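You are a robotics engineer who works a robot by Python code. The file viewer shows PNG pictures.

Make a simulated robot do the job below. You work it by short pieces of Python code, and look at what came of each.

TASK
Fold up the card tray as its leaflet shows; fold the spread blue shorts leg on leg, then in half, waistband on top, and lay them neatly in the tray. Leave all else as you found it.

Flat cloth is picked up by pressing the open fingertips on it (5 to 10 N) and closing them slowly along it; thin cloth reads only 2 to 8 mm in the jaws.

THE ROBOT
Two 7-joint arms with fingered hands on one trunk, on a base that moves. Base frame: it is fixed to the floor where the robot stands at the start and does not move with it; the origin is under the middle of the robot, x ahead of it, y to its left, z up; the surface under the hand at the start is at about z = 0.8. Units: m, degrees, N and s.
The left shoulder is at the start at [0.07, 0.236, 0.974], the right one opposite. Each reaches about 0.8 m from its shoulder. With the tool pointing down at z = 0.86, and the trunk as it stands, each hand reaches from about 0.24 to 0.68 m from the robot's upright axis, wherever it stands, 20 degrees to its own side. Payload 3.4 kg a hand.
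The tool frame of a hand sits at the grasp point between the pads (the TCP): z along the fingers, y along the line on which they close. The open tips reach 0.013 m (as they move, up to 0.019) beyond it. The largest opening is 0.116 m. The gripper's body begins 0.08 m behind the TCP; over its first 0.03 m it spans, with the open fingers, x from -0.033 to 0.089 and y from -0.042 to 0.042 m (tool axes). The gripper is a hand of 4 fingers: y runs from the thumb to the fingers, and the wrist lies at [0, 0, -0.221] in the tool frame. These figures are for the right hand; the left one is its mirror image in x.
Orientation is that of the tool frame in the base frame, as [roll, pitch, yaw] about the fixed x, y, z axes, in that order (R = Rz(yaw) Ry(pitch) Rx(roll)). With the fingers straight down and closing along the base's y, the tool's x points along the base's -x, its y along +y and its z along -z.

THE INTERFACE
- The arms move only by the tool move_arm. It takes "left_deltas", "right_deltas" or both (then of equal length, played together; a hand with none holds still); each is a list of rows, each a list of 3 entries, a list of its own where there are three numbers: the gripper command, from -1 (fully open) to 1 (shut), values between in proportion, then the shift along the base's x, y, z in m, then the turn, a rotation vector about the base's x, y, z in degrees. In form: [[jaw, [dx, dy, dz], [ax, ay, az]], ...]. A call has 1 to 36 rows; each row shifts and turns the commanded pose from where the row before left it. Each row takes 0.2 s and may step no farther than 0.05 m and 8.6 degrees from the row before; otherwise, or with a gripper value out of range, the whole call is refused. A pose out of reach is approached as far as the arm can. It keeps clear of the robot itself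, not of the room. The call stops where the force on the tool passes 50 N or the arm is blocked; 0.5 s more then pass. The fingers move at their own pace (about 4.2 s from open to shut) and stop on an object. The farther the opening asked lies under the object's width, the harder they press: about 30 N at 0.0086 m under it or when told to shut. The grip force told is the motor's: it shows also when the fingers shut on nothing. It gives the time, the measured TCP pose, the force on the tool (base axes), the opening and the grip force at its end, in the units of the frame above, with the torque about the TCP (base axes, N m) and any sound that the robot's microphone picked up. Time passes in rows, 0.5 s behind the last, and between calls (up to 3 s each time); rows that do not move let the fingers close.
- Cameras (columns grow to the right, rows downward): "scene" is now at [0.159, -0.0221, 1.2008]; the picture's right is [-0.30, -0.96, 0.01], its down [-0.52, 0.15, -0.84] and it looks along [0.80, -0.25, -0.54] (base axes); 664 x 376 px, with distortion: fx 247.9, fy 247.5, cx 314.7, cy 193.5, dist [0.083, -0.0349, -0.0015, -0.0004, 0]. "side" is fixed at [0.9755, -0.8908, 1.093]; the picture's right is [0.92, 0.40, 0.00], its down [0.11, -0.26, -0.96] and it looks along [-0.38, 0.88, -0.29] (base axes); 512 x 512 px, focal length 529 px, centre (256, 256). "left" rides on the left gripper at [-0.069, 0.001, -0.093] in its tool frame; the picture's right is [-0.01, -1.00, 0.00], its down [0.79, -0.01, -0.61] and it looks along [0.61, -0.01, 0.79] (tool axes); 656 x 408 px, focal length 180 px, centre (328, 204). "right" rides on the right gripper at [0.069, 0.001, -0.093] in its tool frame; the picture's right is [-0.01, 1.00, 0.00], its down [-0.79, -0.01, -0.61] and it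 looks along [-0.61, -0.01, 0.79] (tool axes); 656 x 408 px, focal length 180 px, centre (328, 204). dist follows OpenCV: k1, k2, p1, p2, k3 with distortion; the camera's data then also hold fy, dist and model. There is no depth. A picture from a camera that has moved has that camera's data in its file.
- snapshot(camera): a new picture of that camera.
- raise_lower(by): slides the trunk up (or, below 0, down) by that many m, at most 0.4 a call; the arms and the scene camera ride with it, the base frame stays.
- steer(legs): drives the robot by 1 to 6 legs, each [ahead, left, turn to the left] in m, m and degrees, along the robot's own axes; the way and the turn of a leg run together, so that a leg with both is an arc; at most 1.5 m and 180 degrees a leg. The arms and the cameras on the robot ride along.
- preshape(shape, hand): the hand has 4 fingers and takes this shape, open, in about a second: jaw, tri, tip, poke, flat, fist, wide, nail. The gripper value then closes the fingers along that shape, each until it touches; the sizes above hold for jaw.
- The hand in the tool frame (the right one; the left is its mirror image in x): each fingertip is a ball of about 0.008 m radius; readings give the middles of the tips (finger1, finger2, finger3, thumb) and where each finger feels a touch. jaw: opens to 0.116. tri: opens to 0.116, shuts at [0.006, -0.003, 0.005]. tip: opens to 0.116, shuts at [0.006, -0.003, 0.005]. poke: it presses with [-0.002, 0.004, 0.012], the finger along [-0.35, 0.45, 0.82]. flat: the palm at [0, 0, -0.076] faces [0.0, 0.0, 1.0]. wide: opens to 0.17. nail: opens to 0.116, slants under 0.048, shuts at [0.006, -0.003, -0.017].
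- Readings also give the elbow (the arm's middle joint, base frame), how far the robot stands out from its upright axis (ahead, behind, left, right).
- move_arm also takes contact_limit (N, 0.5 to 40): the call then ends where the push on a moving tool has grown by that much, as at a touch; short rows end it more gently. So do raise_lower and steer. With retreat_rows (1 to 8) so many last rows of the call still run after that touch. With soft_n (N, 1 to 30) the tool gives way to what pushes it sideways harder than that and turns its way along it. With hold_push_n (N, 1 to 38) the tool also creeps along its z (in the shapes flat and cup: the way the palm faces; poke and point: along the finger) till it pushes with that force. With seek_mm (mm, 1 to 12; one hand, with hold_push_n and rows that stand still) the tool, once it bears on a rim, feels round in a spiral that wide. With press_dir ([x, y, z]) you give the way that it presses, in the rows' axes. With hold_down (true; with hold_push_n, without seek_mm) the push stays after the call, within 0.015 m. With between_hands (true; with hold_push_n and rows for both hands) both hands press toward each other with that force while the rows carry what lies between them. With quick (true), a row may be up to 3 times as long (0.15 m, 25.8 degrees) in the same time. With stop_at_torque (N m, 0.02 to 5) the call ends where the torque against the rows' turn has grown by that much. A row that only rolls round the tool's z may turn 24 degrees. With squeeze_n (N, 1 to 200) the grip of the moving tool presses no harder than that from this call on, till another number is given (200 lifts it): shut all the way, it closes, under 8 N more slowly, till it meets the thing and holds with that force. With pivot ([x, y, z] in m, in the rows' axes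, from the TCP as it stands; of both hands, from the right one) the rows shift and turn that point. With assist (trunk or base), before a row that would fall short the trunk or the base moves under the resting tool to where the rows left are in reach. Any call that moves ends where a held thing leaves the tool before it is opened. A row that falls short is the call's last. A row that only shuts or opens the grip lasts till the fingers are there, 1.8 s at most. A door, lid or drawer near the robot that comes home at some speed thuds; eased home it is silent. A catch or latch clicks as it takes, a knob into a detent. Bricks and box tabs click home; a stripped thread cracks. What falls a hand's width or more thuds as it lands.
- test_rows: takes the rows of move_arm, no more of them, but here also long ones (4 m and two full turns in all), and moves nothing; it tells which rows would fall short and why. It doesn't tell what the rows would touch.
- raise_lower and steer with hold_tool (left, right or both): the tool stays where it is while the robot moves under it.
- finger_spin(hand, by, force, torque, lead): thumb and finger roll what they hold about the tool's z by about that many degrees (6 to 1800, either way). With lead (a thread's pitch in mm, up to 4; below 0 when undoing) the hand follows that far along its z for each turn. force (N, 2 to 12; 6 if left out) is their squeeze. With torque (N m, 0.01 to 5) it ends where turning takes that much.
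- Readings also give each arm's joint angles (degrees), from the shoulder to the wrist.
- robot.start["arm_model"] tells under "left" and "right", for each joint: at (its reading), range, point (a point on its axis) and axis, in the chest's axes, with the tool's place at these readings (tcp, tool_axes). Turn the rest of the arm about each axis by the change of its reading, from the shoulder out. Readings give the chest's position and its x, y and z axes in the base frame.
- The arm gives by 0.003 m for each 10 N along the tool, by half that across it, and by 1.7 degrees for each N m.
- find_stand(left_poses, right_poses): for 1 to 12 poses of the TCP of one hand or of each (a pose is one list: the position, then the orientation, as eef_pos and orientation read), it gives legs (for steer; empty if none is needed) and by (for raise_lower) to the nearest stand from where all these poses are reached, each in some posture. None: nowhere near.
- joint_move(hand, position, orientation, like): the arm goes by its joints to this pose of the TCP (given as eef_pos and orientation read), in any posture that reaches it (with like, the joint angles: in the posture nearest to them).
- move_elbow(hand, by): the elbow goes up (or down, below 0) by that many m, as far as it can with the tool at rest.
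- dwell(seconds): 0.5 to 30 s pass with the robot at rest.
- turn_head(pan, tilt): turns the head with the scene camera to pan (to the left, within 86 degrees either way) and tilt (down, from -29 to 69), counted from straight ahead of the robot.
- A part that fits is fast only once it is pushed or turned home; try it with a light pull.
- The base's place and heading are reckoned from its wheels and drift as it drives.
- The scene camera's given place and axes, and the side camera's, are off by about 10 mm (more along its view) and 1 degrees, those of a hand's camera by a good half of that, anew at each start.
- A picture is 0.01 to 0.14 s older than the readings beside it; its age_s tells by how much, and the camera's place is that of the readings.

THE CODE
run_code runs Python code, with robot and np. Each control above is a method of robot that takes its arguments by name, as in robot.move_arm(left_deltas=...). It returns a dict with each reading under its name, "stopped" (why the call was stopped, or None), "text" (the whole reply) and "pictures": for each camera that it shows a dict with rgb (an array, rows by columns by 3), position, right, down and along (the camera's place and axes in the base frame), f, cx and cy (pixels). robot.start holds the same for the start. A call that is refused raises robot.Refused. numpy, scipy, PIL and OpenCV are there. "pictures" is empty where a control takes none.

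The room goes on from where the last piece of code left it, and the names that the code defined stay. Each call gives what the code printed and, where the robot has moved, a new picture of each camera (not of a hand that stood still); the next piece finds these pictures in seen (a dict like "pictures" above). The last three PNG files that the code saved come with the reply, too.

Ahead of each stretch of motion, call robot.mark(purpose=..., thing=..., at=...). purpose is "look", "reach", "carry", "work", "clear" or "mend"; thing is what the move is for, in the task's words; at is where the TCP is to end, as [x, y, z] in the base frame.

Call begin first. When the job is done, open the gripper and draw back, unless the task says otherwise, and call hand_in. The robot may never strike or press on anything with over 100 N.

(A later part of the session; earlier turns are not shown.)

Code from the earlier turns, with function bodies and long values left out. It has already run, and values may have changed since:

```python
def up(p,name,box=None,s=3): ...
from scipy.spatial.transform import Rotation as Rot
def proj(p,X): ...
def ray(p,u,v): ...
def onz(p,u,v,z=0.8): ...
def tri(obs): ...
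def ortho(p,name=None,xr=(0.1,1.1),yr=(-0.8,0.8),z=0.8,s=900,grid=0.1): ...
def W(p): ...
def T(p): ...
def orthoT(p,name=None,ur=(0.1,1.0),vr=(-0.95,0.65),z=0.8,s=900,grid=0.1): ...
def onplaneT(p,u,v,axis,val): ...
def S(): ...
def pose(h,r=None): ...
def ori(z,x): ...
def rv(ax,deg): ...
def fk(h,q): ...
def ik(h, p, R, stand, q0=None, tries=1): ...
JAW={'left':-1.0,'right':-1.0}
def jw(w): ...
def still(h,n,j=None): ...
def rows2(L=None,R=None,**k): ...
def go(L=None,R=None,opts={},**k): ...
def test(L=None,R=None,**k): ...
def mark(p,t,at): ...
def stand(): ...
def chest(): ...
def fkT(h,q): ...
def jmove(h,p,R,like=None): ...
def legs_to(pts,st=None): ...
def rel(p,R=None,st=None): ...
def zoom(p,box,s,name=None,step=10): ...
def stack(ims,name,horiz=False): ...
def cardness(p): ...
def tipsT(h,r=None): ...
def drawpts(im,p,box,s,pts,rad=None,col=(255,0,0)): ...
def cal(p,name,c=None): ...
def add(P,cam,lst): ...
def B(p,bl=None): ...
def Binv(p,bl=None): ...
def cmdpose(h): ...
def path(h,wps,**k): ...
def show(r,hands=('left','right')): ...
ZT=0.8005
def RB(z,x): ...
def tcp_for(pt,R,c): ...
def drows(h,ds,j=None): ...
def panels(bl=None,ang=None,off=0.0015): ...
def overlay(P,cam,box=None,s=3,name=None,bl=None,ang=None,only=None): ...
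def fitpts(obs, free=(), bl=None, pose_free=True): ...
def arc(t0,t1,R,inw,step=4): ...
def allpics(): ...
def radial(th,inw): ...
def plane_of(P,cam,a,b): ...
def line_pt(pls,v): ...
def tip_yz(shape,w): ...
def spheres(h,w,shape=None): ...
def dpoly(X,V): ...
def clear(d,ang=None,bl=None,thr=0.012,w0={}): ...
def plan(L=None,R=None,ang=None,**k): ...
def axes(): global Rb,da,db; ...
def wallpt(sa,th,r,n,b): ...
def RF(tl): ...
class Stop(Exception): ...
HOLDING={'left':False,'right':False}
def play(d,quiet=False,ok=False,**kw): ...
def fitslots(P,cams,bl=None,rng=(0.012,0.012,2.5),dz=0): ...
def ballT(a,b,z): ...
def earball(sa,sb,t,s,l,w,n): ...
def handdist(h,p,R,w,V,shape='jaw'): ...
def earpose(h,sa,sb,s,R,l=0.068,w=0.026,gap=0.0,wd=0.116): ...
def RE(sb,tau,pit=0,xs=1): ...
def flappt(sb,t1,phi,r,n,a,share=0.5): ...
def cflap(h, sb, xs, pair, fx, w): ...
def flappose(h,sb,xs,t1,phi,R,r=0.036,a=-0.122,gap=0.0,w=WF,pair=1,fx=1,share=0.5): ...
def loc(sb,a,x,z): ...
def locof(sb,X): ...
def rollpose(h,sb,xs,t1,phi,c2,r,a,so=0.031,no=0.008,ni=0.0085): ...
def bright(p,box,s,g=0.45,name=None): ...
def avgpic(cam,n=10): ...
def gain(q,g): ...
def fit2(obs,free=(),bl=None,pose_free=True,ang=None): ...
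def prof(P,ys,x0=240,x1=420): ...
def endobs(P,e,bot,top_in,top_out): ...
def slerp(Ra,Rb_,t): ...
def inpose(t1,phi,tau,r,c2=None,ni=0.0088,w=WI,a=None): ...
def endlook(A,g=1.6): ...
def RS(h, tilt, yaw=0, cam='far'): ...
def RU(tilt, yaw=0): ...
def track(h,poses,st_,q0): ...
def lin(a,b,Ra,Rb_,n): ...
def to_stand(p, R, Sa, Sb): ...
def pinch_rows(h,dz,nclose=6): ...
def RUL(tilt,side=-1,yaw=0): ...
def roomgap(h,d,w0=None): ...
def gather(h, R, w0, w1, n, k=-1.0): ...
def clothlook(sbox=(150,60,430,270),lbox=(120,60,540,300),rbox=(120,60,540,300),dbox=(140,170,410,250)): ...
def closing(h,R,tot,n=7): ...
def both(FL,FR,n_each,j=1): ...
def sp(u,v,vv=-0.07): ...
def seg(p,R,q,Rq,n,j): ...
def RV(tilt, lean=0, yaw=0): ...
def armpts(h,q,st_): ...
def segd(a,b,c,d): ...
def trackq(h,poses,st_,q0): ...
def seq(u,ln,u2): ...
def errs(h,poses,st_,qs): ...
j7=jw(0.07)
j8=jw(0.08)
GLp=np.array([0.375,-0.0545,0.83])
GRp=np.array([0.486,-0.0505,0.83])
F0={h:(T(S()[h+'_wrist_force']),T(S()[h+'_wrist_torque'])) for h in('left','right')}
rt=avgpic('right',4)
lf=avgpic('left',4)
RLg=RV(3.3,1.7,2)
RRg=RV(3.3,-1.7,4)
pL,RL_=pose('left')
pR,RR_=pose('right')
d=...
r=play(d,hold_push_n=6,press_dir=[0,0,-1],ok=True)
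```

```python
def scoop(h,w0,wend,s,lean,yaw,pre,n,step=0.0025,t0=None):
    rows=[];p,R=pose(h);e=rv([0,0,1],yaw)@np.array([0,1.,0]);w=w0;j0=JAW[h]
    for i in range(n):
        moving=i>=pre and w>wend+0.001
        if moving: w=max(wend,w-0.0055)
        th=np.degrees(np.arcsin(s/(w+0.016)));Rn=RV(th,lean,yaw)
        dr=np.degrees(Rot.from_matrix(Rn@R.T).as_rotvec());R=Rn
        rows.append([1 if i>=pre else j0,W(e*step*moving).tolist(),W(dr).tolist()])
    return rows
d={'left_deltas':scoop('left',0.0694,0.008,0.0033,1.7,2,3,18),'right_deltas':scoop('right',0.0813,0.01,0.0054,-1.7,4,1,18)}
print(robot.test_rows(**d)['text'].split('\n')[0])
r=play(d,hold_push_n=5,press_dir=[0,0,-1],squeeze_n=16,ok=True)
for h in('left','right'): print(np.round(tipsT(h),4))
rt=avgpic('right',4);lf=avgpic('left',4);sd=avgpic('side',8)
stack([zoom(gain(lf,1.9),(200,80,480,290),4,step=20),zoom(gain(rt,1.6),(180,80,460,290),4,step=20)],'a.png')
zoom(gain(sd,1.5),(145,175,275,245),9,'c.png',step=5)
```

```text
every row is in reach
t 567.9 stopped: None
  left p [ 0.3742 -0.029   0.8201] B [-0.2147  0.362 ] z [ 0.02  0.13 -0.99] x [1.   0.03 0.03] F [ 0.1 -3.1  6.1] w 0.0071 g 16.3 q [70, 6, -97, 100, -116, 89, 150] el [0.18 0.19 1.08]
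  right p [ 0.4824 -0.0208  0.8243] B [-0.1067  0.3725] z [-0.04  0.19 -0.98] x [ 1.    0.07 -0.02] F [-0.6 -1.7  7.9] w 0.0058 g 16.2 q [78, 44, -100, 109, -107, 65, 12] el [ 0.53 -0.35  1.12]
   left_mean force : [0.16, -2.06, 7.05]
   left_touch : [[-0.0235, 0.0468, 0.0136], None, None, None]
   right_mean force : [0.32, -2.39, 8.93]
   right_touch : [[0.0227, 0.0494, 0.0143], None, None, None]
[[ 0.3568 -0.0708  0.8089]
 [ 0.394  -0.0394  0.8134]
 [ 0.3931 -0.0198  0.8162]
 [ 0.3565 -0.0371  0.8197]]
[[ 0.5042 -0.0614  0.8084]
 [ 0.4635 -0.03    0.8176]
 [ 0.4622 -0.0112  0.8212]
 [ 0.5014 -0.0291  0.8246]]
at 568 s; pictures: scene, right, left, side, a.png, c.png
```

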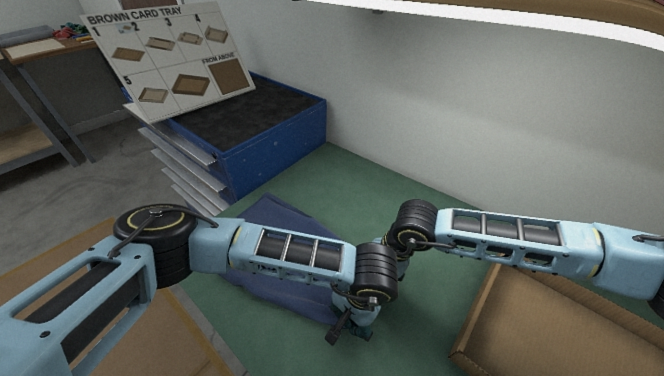

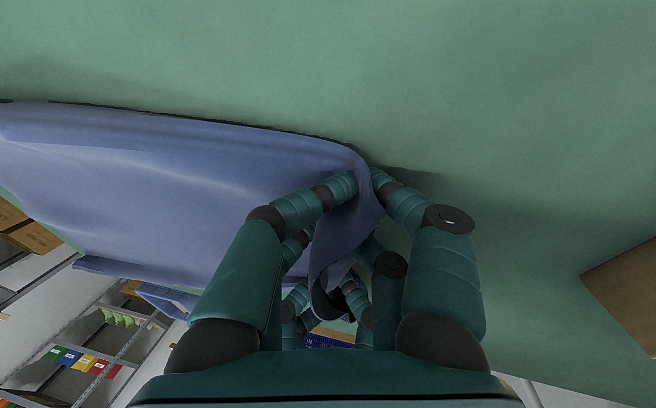

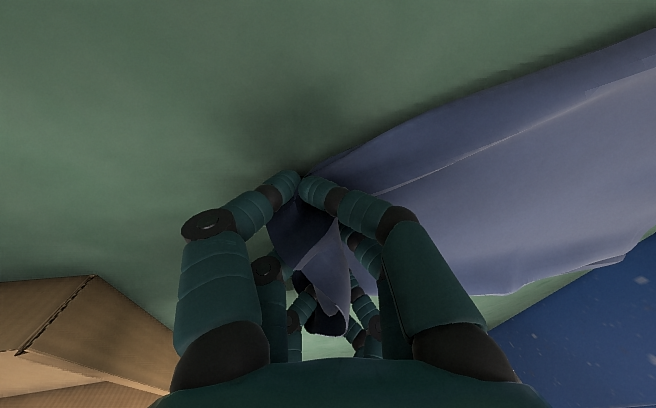

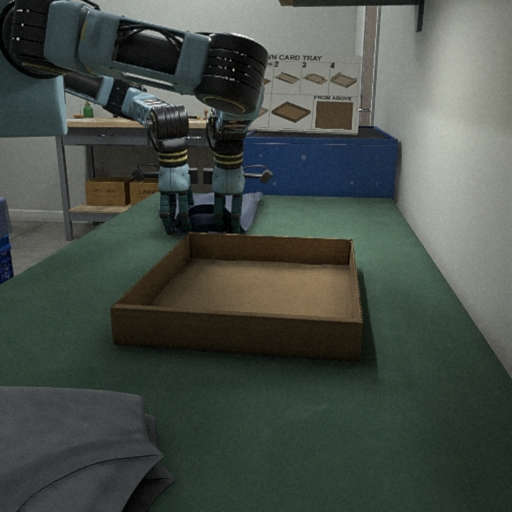

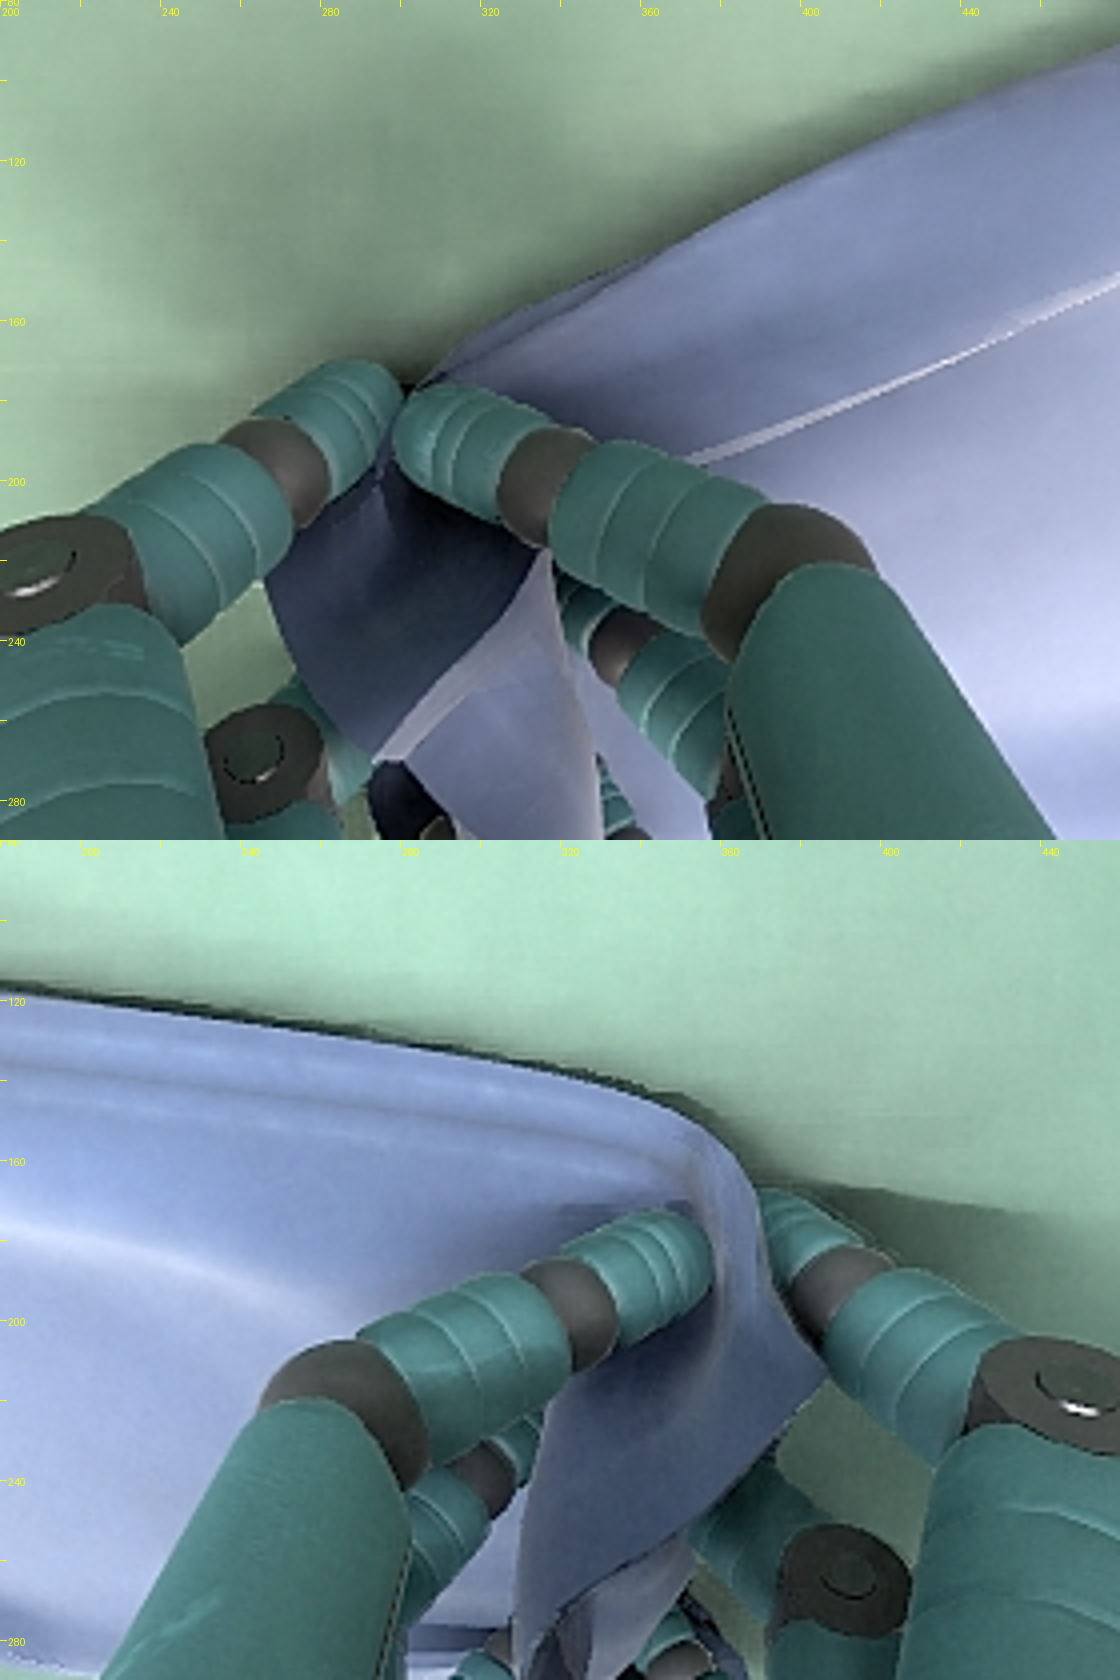

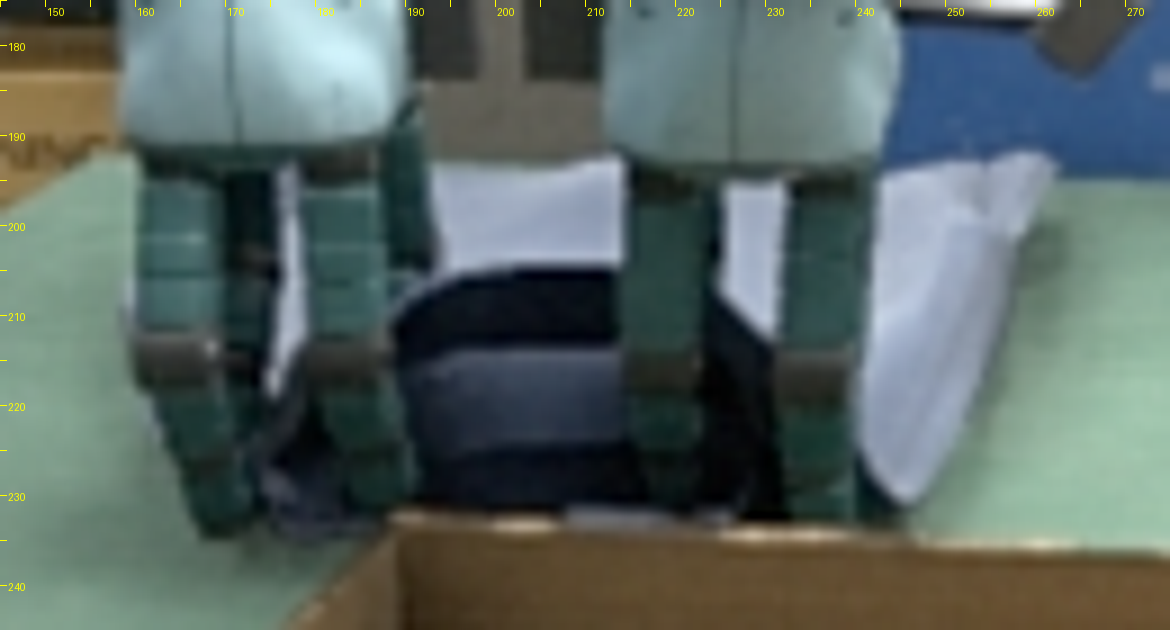

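```python
HOLDING['left']=HOLDING['right']=True
pL,RL_=cmdpose('left');pR,RR_=cmdpose('right')
HL=[(pL+[0,0.001,0.014],RL_),([0.374,-0.018,0.865],RV(4,2.5,2))];HR=[(pR+[0,0.001,0.012],RR_),([0.484,-0.011,0.865],RV(5,-2.5,4))]
d=both(HL,HR,[3,4])
print(robot.test_rows(**d)['text'].split('\n')[0])
mark('work','blue shorts (waistband onto the hems)',HR[-1][0])
r=play(d,ok=True)
for h in('left','right'): print(np.round(tipsT(h),4))
rt=avgpic('right',4);lf=avgpic('left',4);sd=avgpic('side',10)
stack([zoom(gain(lf,1.9),(200,80,480,340),3.6,step=20),zoom(gain(rt,1.6),(180,80,460,340),3.6,step=20)],'a.png')
zoom(gain(sd,1.9),(145,165,275,245),9,'c.png',step=5)
```

```text
every row is in reach
t 570.4 stopped: None
  left p [ 0.3741 -0.0161  0.8633] B [-0.215   0.3749] z [ 0.04  0.09 -1.  ] x [1.   0.03 0.04] F [ 0.4  0.3 -0.3] w 0.0 g 16.3 q [74, 10, -92, 106, -112, 92, 150] el [0.17 0.21 1.1 ]
  right p [ 0.4836 -0.0089  0.8638] B [-0.1057  0.3845] z [-0.06  0.1  -0.99] x [ 1.    0.08 -0.05] F [-0.8  0.  -1. ] w 0.0 g 15.7 q [82, 40, -97, 106, -98, 74, 10] el [ 0.53 -0.33  1.14]
[[ 0.3562 -0.0422  0.8554]
 [ 0.3941 -0.0244  0.8553]
 [ 0.393  -0.0057  0.8568]
 [ 0.3558 -0.0284  0.8642]]
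[[ 0.5042 -0.033   0.8551]
 [ 0.465  -0.0184  0.8564]
 [ 0.4642  0.0009  0.8574]
 [ 0.5035 -0.0188  0.8641]]
at 570 s; pictures: scene, right, left, side, a.png, c.png
```

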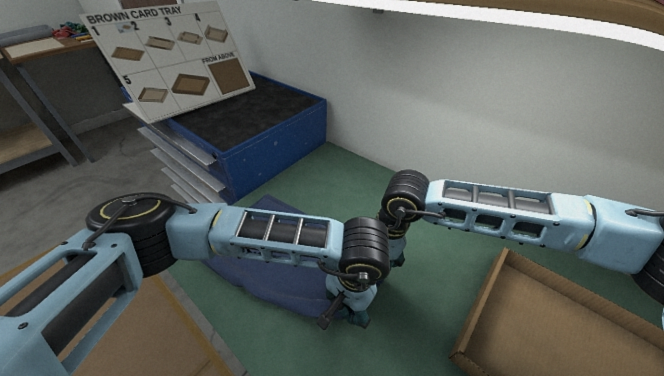

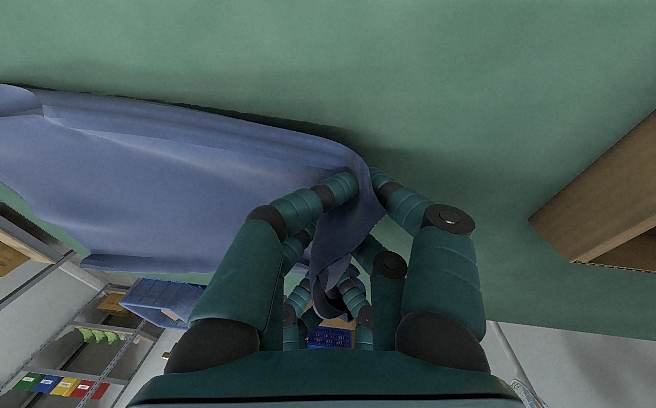

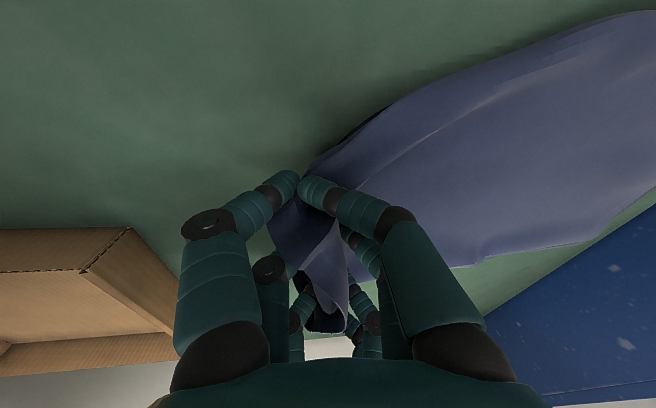

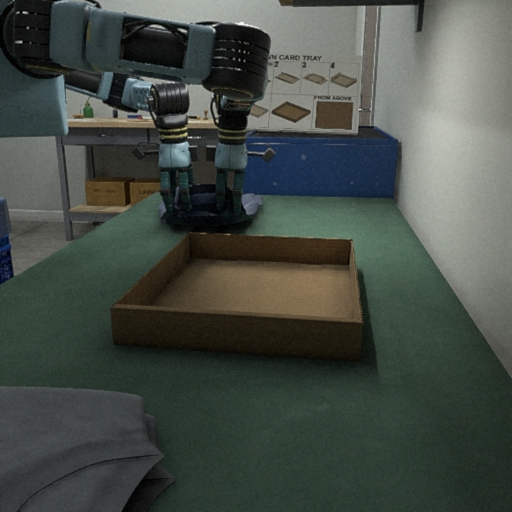

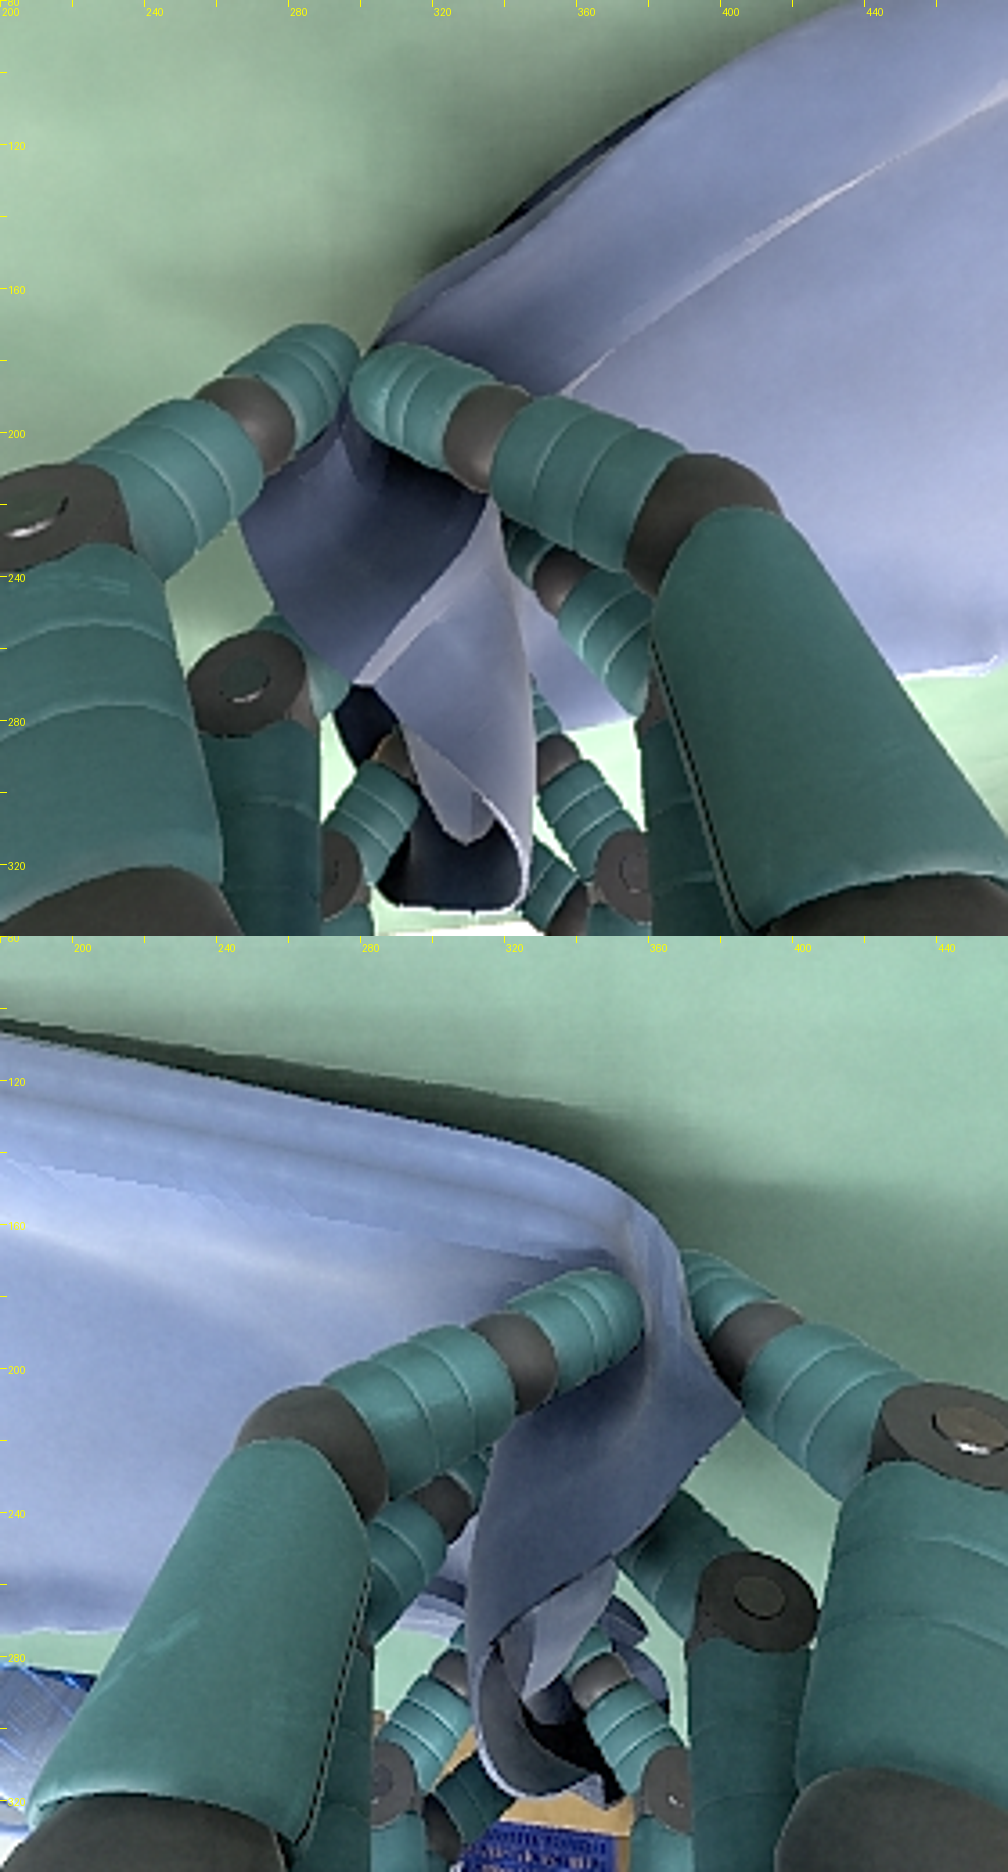

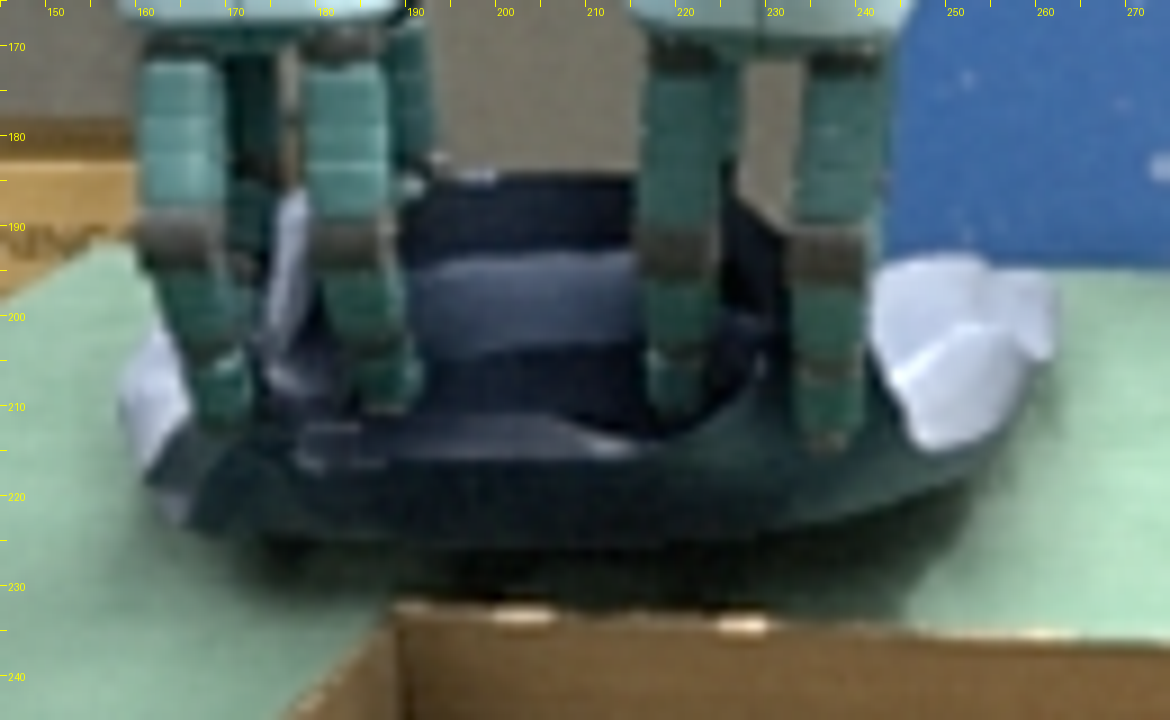

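```python
HL=[([0.375,0.003,0.892],RV(0,3,1)),([0.377,0.028,0.912],RV(-5,3,0))];HR=[([0.485,0.007,0.892],RV(0,-3,2)),([0.487,0.03,0.912],RV(-5,-3,0))]
d=both(HL,HR,[3,3])
print(robot.test_rows(**d)['text'].split('\n')[0])
mark('work','blue shorts (waistband onto the hems)',[0.49,0.28,0.912])
r=play(d,quiet=True)
sd=avgpic('side',6);im1=zoom(gain(sd,1.9),(145,140,275,245),6,step=5)
lf=avgpic('left',3);rt=avgpic('right',3)
stack([zoom(gain(lf,1.9),(180,0,656,340),1.5,step=20),zoom(gain(rt,1.6),(0,0,476,340),1.5,step=20)],'a.png',True);im1.save('c.png')
print(pose('left')[0],pose('right')[0],S()['left_grip_width'],S()['right_grip_width'])
```

```text
every row is in reach
[0.3766 0.0281 0.9122] [0.4867 0.0301 0.9118] 0.0 0.0
at 573 s; pictures: scene, right, left, side, a.png, c.png
```

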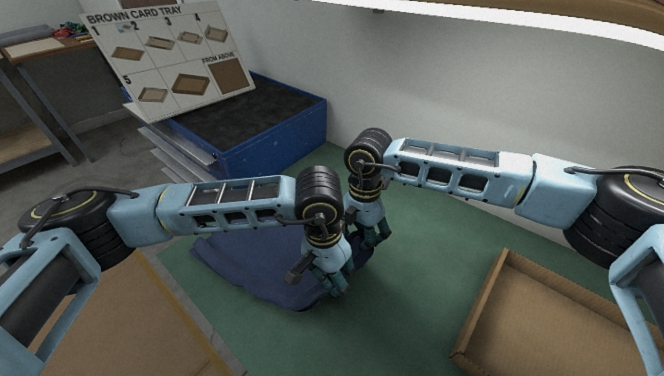

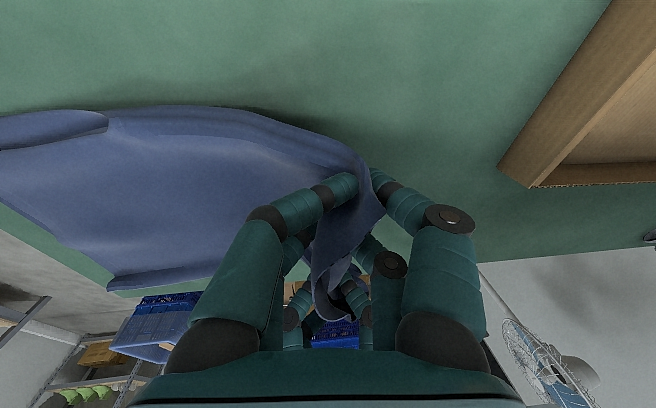

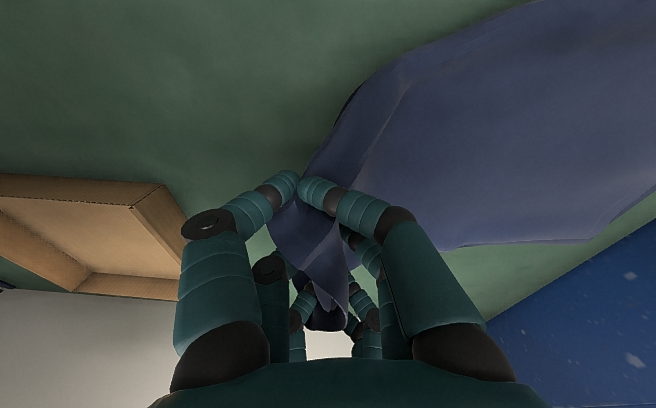

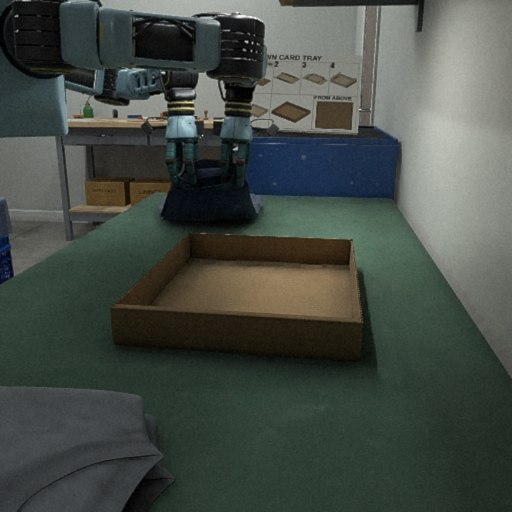

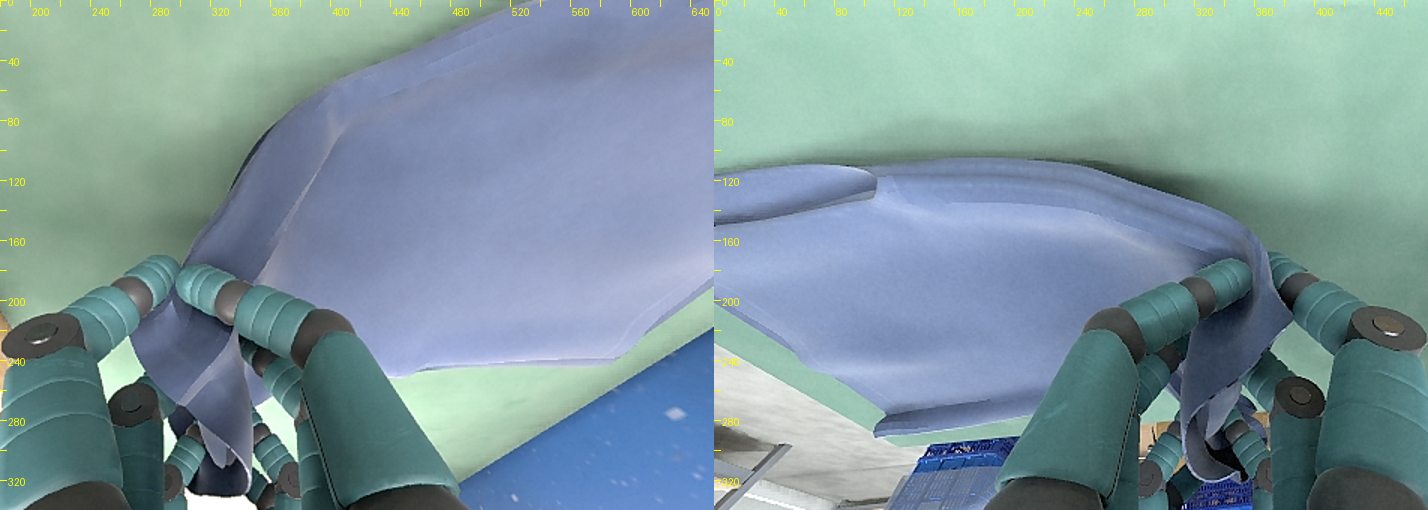

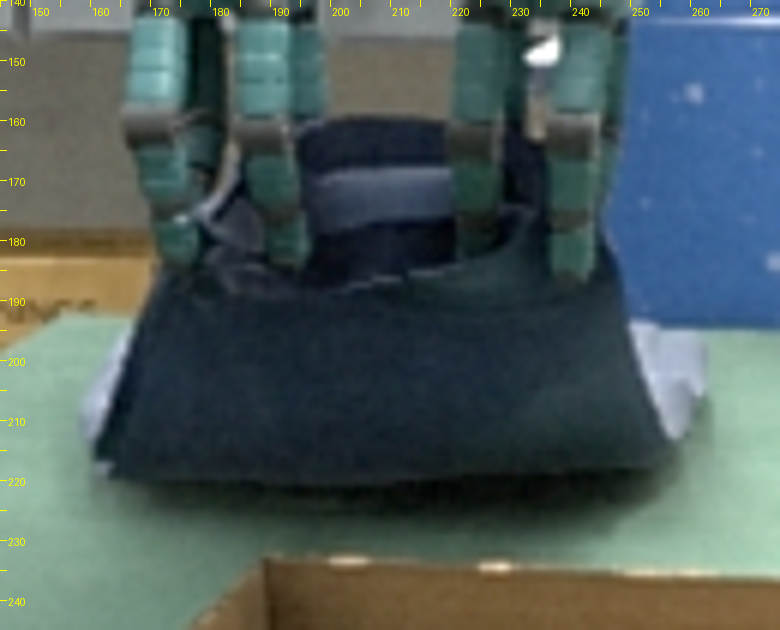

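```python
st_=stand()
r=robot.steer(legs=legs_to([(st_[0],st_[1]+0.25,st_[2])]));show(r);print(stand())
P109=allpics()
sd=avgpic('side',6);im1=zoom(gain(sd,1.7),(145,130,285,235),7,'c.png',step=5)
lf=avgpic('left',6);rt=avgpic('right',6)
stack([orthoT(gain(lf,1.9),None,(0.17,0.62),(0.05,0.47),z=0.806,s=1500,grid=0.05),orthoT(gain(rt,1.5),None,(0.17,0.62),(0.05,0.47),z=0.806,s=1500,grid=0.05)],'a.png',True)
```

```text
t 575.3 stopped: None
  left p [0.3783 0.2745 0.9122] B [-0.2173  0.6655] z [ 0.05 -0.08 -1.  ] x [ 1.   -0.    0.05] F [ 2.1 -0.3 -0.1] w 0.0 g 15.9 q [75, 23, -83, 110, -102, 90, 138] el [0.13 0.5  1.11]
  right p [0.4886 0.2757 0.9119] B [-0.1071  0.6691] z [-0.06 -0.09 -0.99] x [ 1.   -0.01 -0.06] F [-1.3  0.3  0.3] w 0.0 g 16.2 q [88, 24, -94, 88, -88, 89, 12] el [ 0.52 -0.01  1.16]
(np.float64(0.05887354726101448), np.float64(0.04651973165125843), np.float64(37.6), 1.1778)
at 575 s; pictures: scene, right, left, side, c.png, a.png
```

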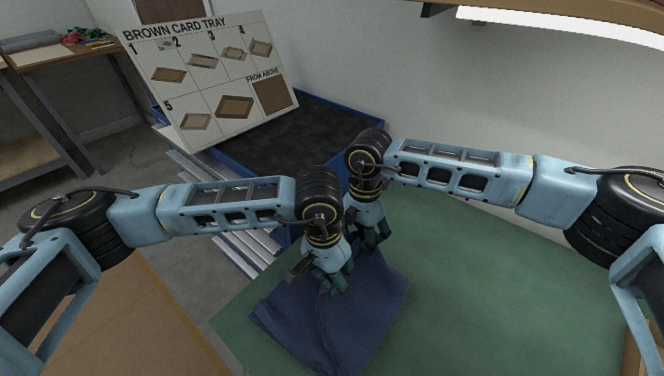

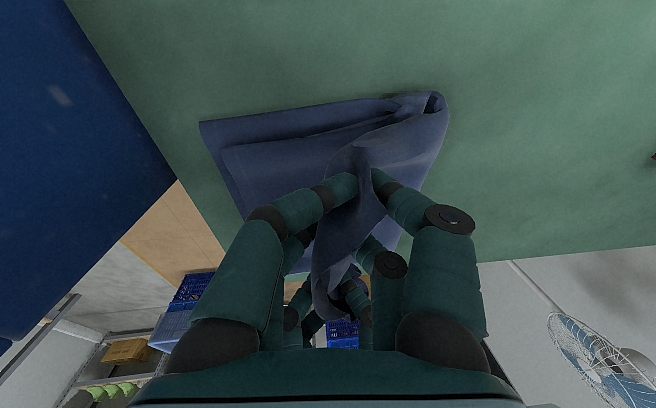

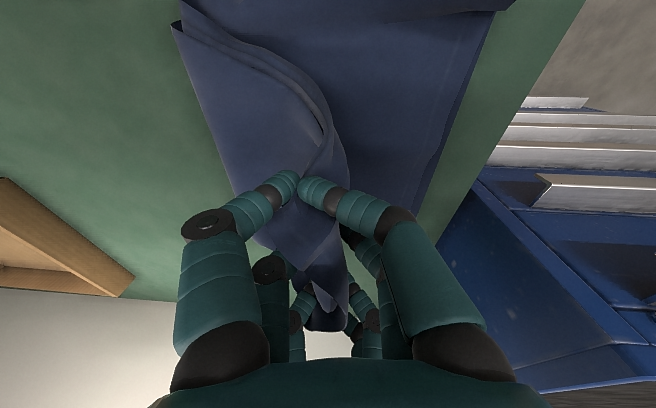

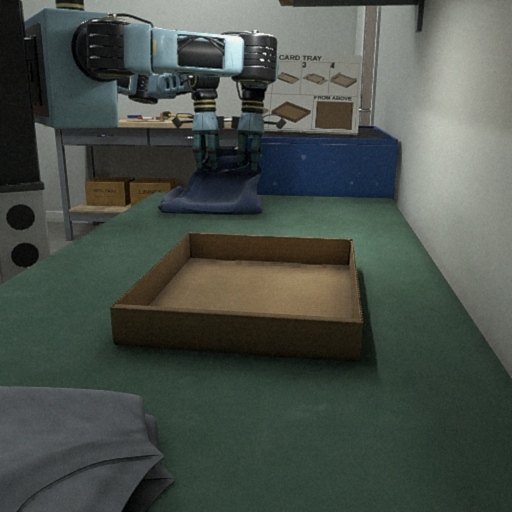

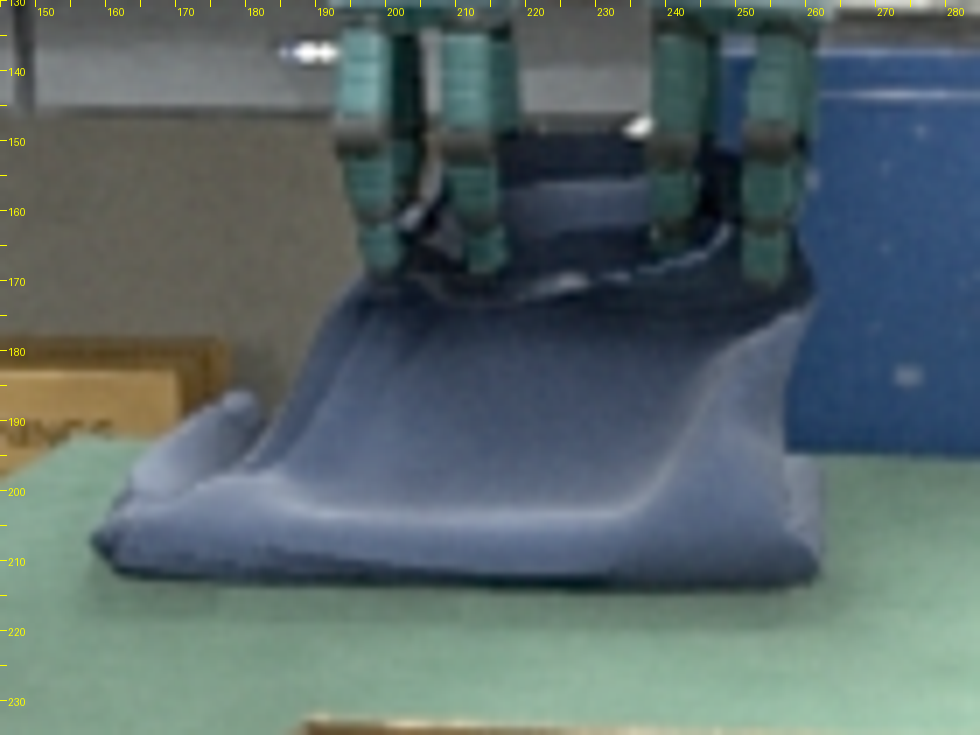

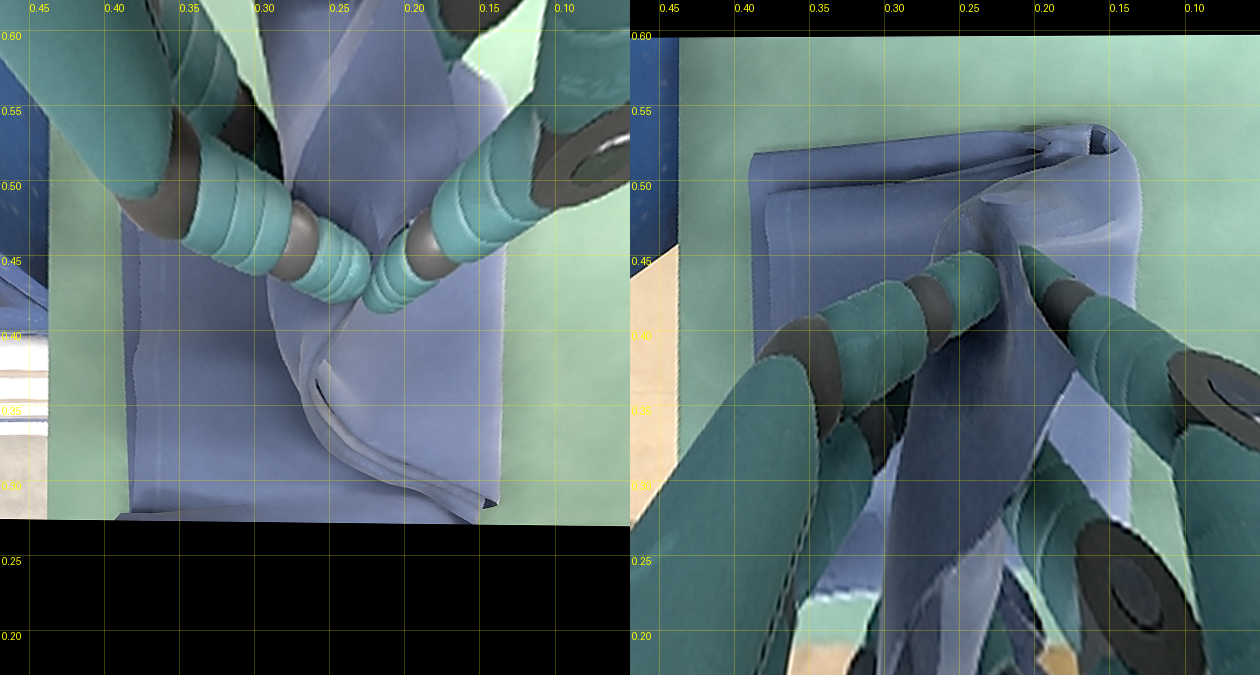

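```python
print('cabinet foot',onplaneT(rt,178,178,2,ZT),onplaneT(rt,118,82,2,ZT),onplaneT(lf,478,180,2,ZT))
HL=[([0.379,0.31,0.888],RV(-13,3,0)),([0.38,0.332,0.86],RV(-18,3,0)),([0.38,0.338,0.842],RV(-20,3,0))]
HR=[([0.49,0.311,0.888],RV(-13,-3,0)),([0.491,0.333,0.86],RV(-18,-3,0)),([0.491,0.339,0.842],RV(-20,-3,0))]
d=both(HL,HR,[3,3,2]);j6=jw(0.066)
def add(d,h,F0_,F,ns,j):
    p,R=F0_
    for (q,Rq),n in zip(F,ns): d.setdefault(h+'_deltas',[]).extend(seg(np.array(p),R,q,Rq,n,j));p,R=q,Rq
RLs=[([0.38,0.35,0.843],RV(-10,3,0)),([0.38,0.352,0.90],RV(-4,3,0))];RRs=[([0.491,0.35,0.843],RV(-10,-3,0)),([0.491,0.352,0.90],RV(-4,-3,0))]
d2={};add(d2,'left',HL[-1],RLs,[12,4],j6);add(d2,'right',HR[-1],RRs,[12,4],j6)
dall={k:d[k]+d2[k] for k in d}
print(robot.test_rows(**dall)['text'].split('\n')[:3],roomgap('left',dall),roomgap('right',dall));clear(dall,thr=0.02)
```

```text
cabinet foot [0.455  0.4418 0.8005] [0.5497 0.4403 0.8005] [0.4192 0.4465 0.8005]
['every row is in reach', 'left fingertips at the last pose, as now bent (base frame): [[0.251, 0.417, 0.897], [0.283, 0.444, 0.895], [0.277, 0.462, 0.893], [0.247, 0.432, 0.904]]', 'right fingertips at the last pose, as now bent (base frame): [[0.391, 0.46, 0.896], [0.35, 0.466, 0.894], [0.344, 0.483, 0.894], [0.387, 0.476, 0.902]]'] [0.459 0.017 0.022] [0.298 0.013 0.022]
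  near ('hands', '') min 17.1 mm at row 20 of 24, end 17.1
at 575 s; pictures: scene, side
```

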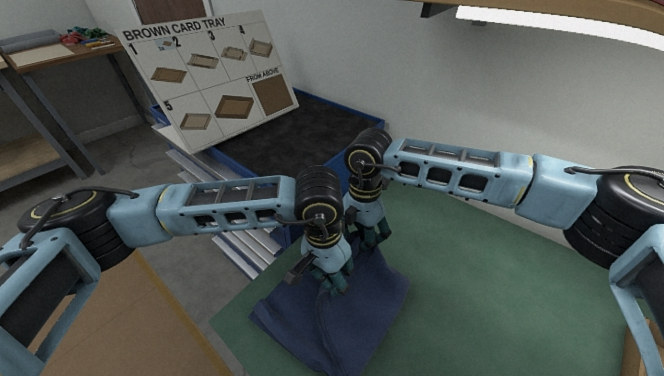

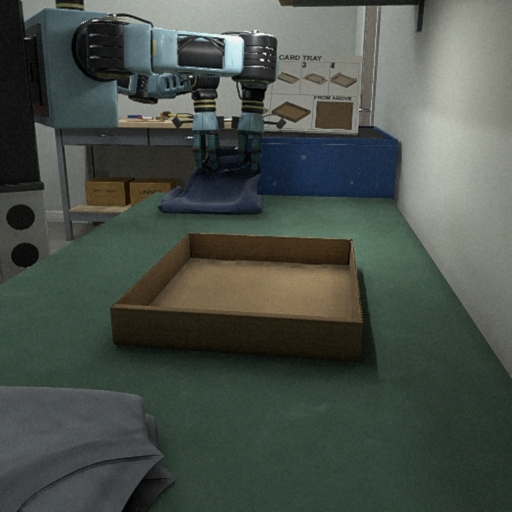

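```python
mark('work','blue shorts (waistband onto the hems)',HR[-1][0])
r=play(d)
P110=allpics()
lf=avgpic('left',6);rt=avgpic('right',6);sd=avgpic('side',6)
stack([zoom(gain(lf,1.9),(100,20,520,340),2.4,step=20),zoom(gain(rt,1.9),(160,20,580,340),2.4,step=20)],'a.png')
zoom(gain(sd,1.7),(145,150,285,235),8,'c.png',step=5)
```

```text
t 577.7 stopped: None
  left p [0.3804 0.3387 0.8423] B [-0.2166  0.7297] z [ 0.05 -0.34 -0.94] x [1.   0.02 0.05] F [ 2.  -0.5  0.9] w 0.0 g 15.8 q [64, 34, -80, 98, -95, 77, 113] el [0.07 0.52 1.07]
  right p [0.4899 0.3393 0.8422] B [-0.1072  0.7327] z [-0.05 -0.35 -0.94] x [ 1.   -0.02 -0.05] F [ 0.6 -0.4  1.3] w 0.0 g 16.1 q [79, -14, -101, 28, -89, 97, -10] el [0.41 0.13 1.12]
at 588 s; pictures: scene, right, left, side, a.png, c.png
```

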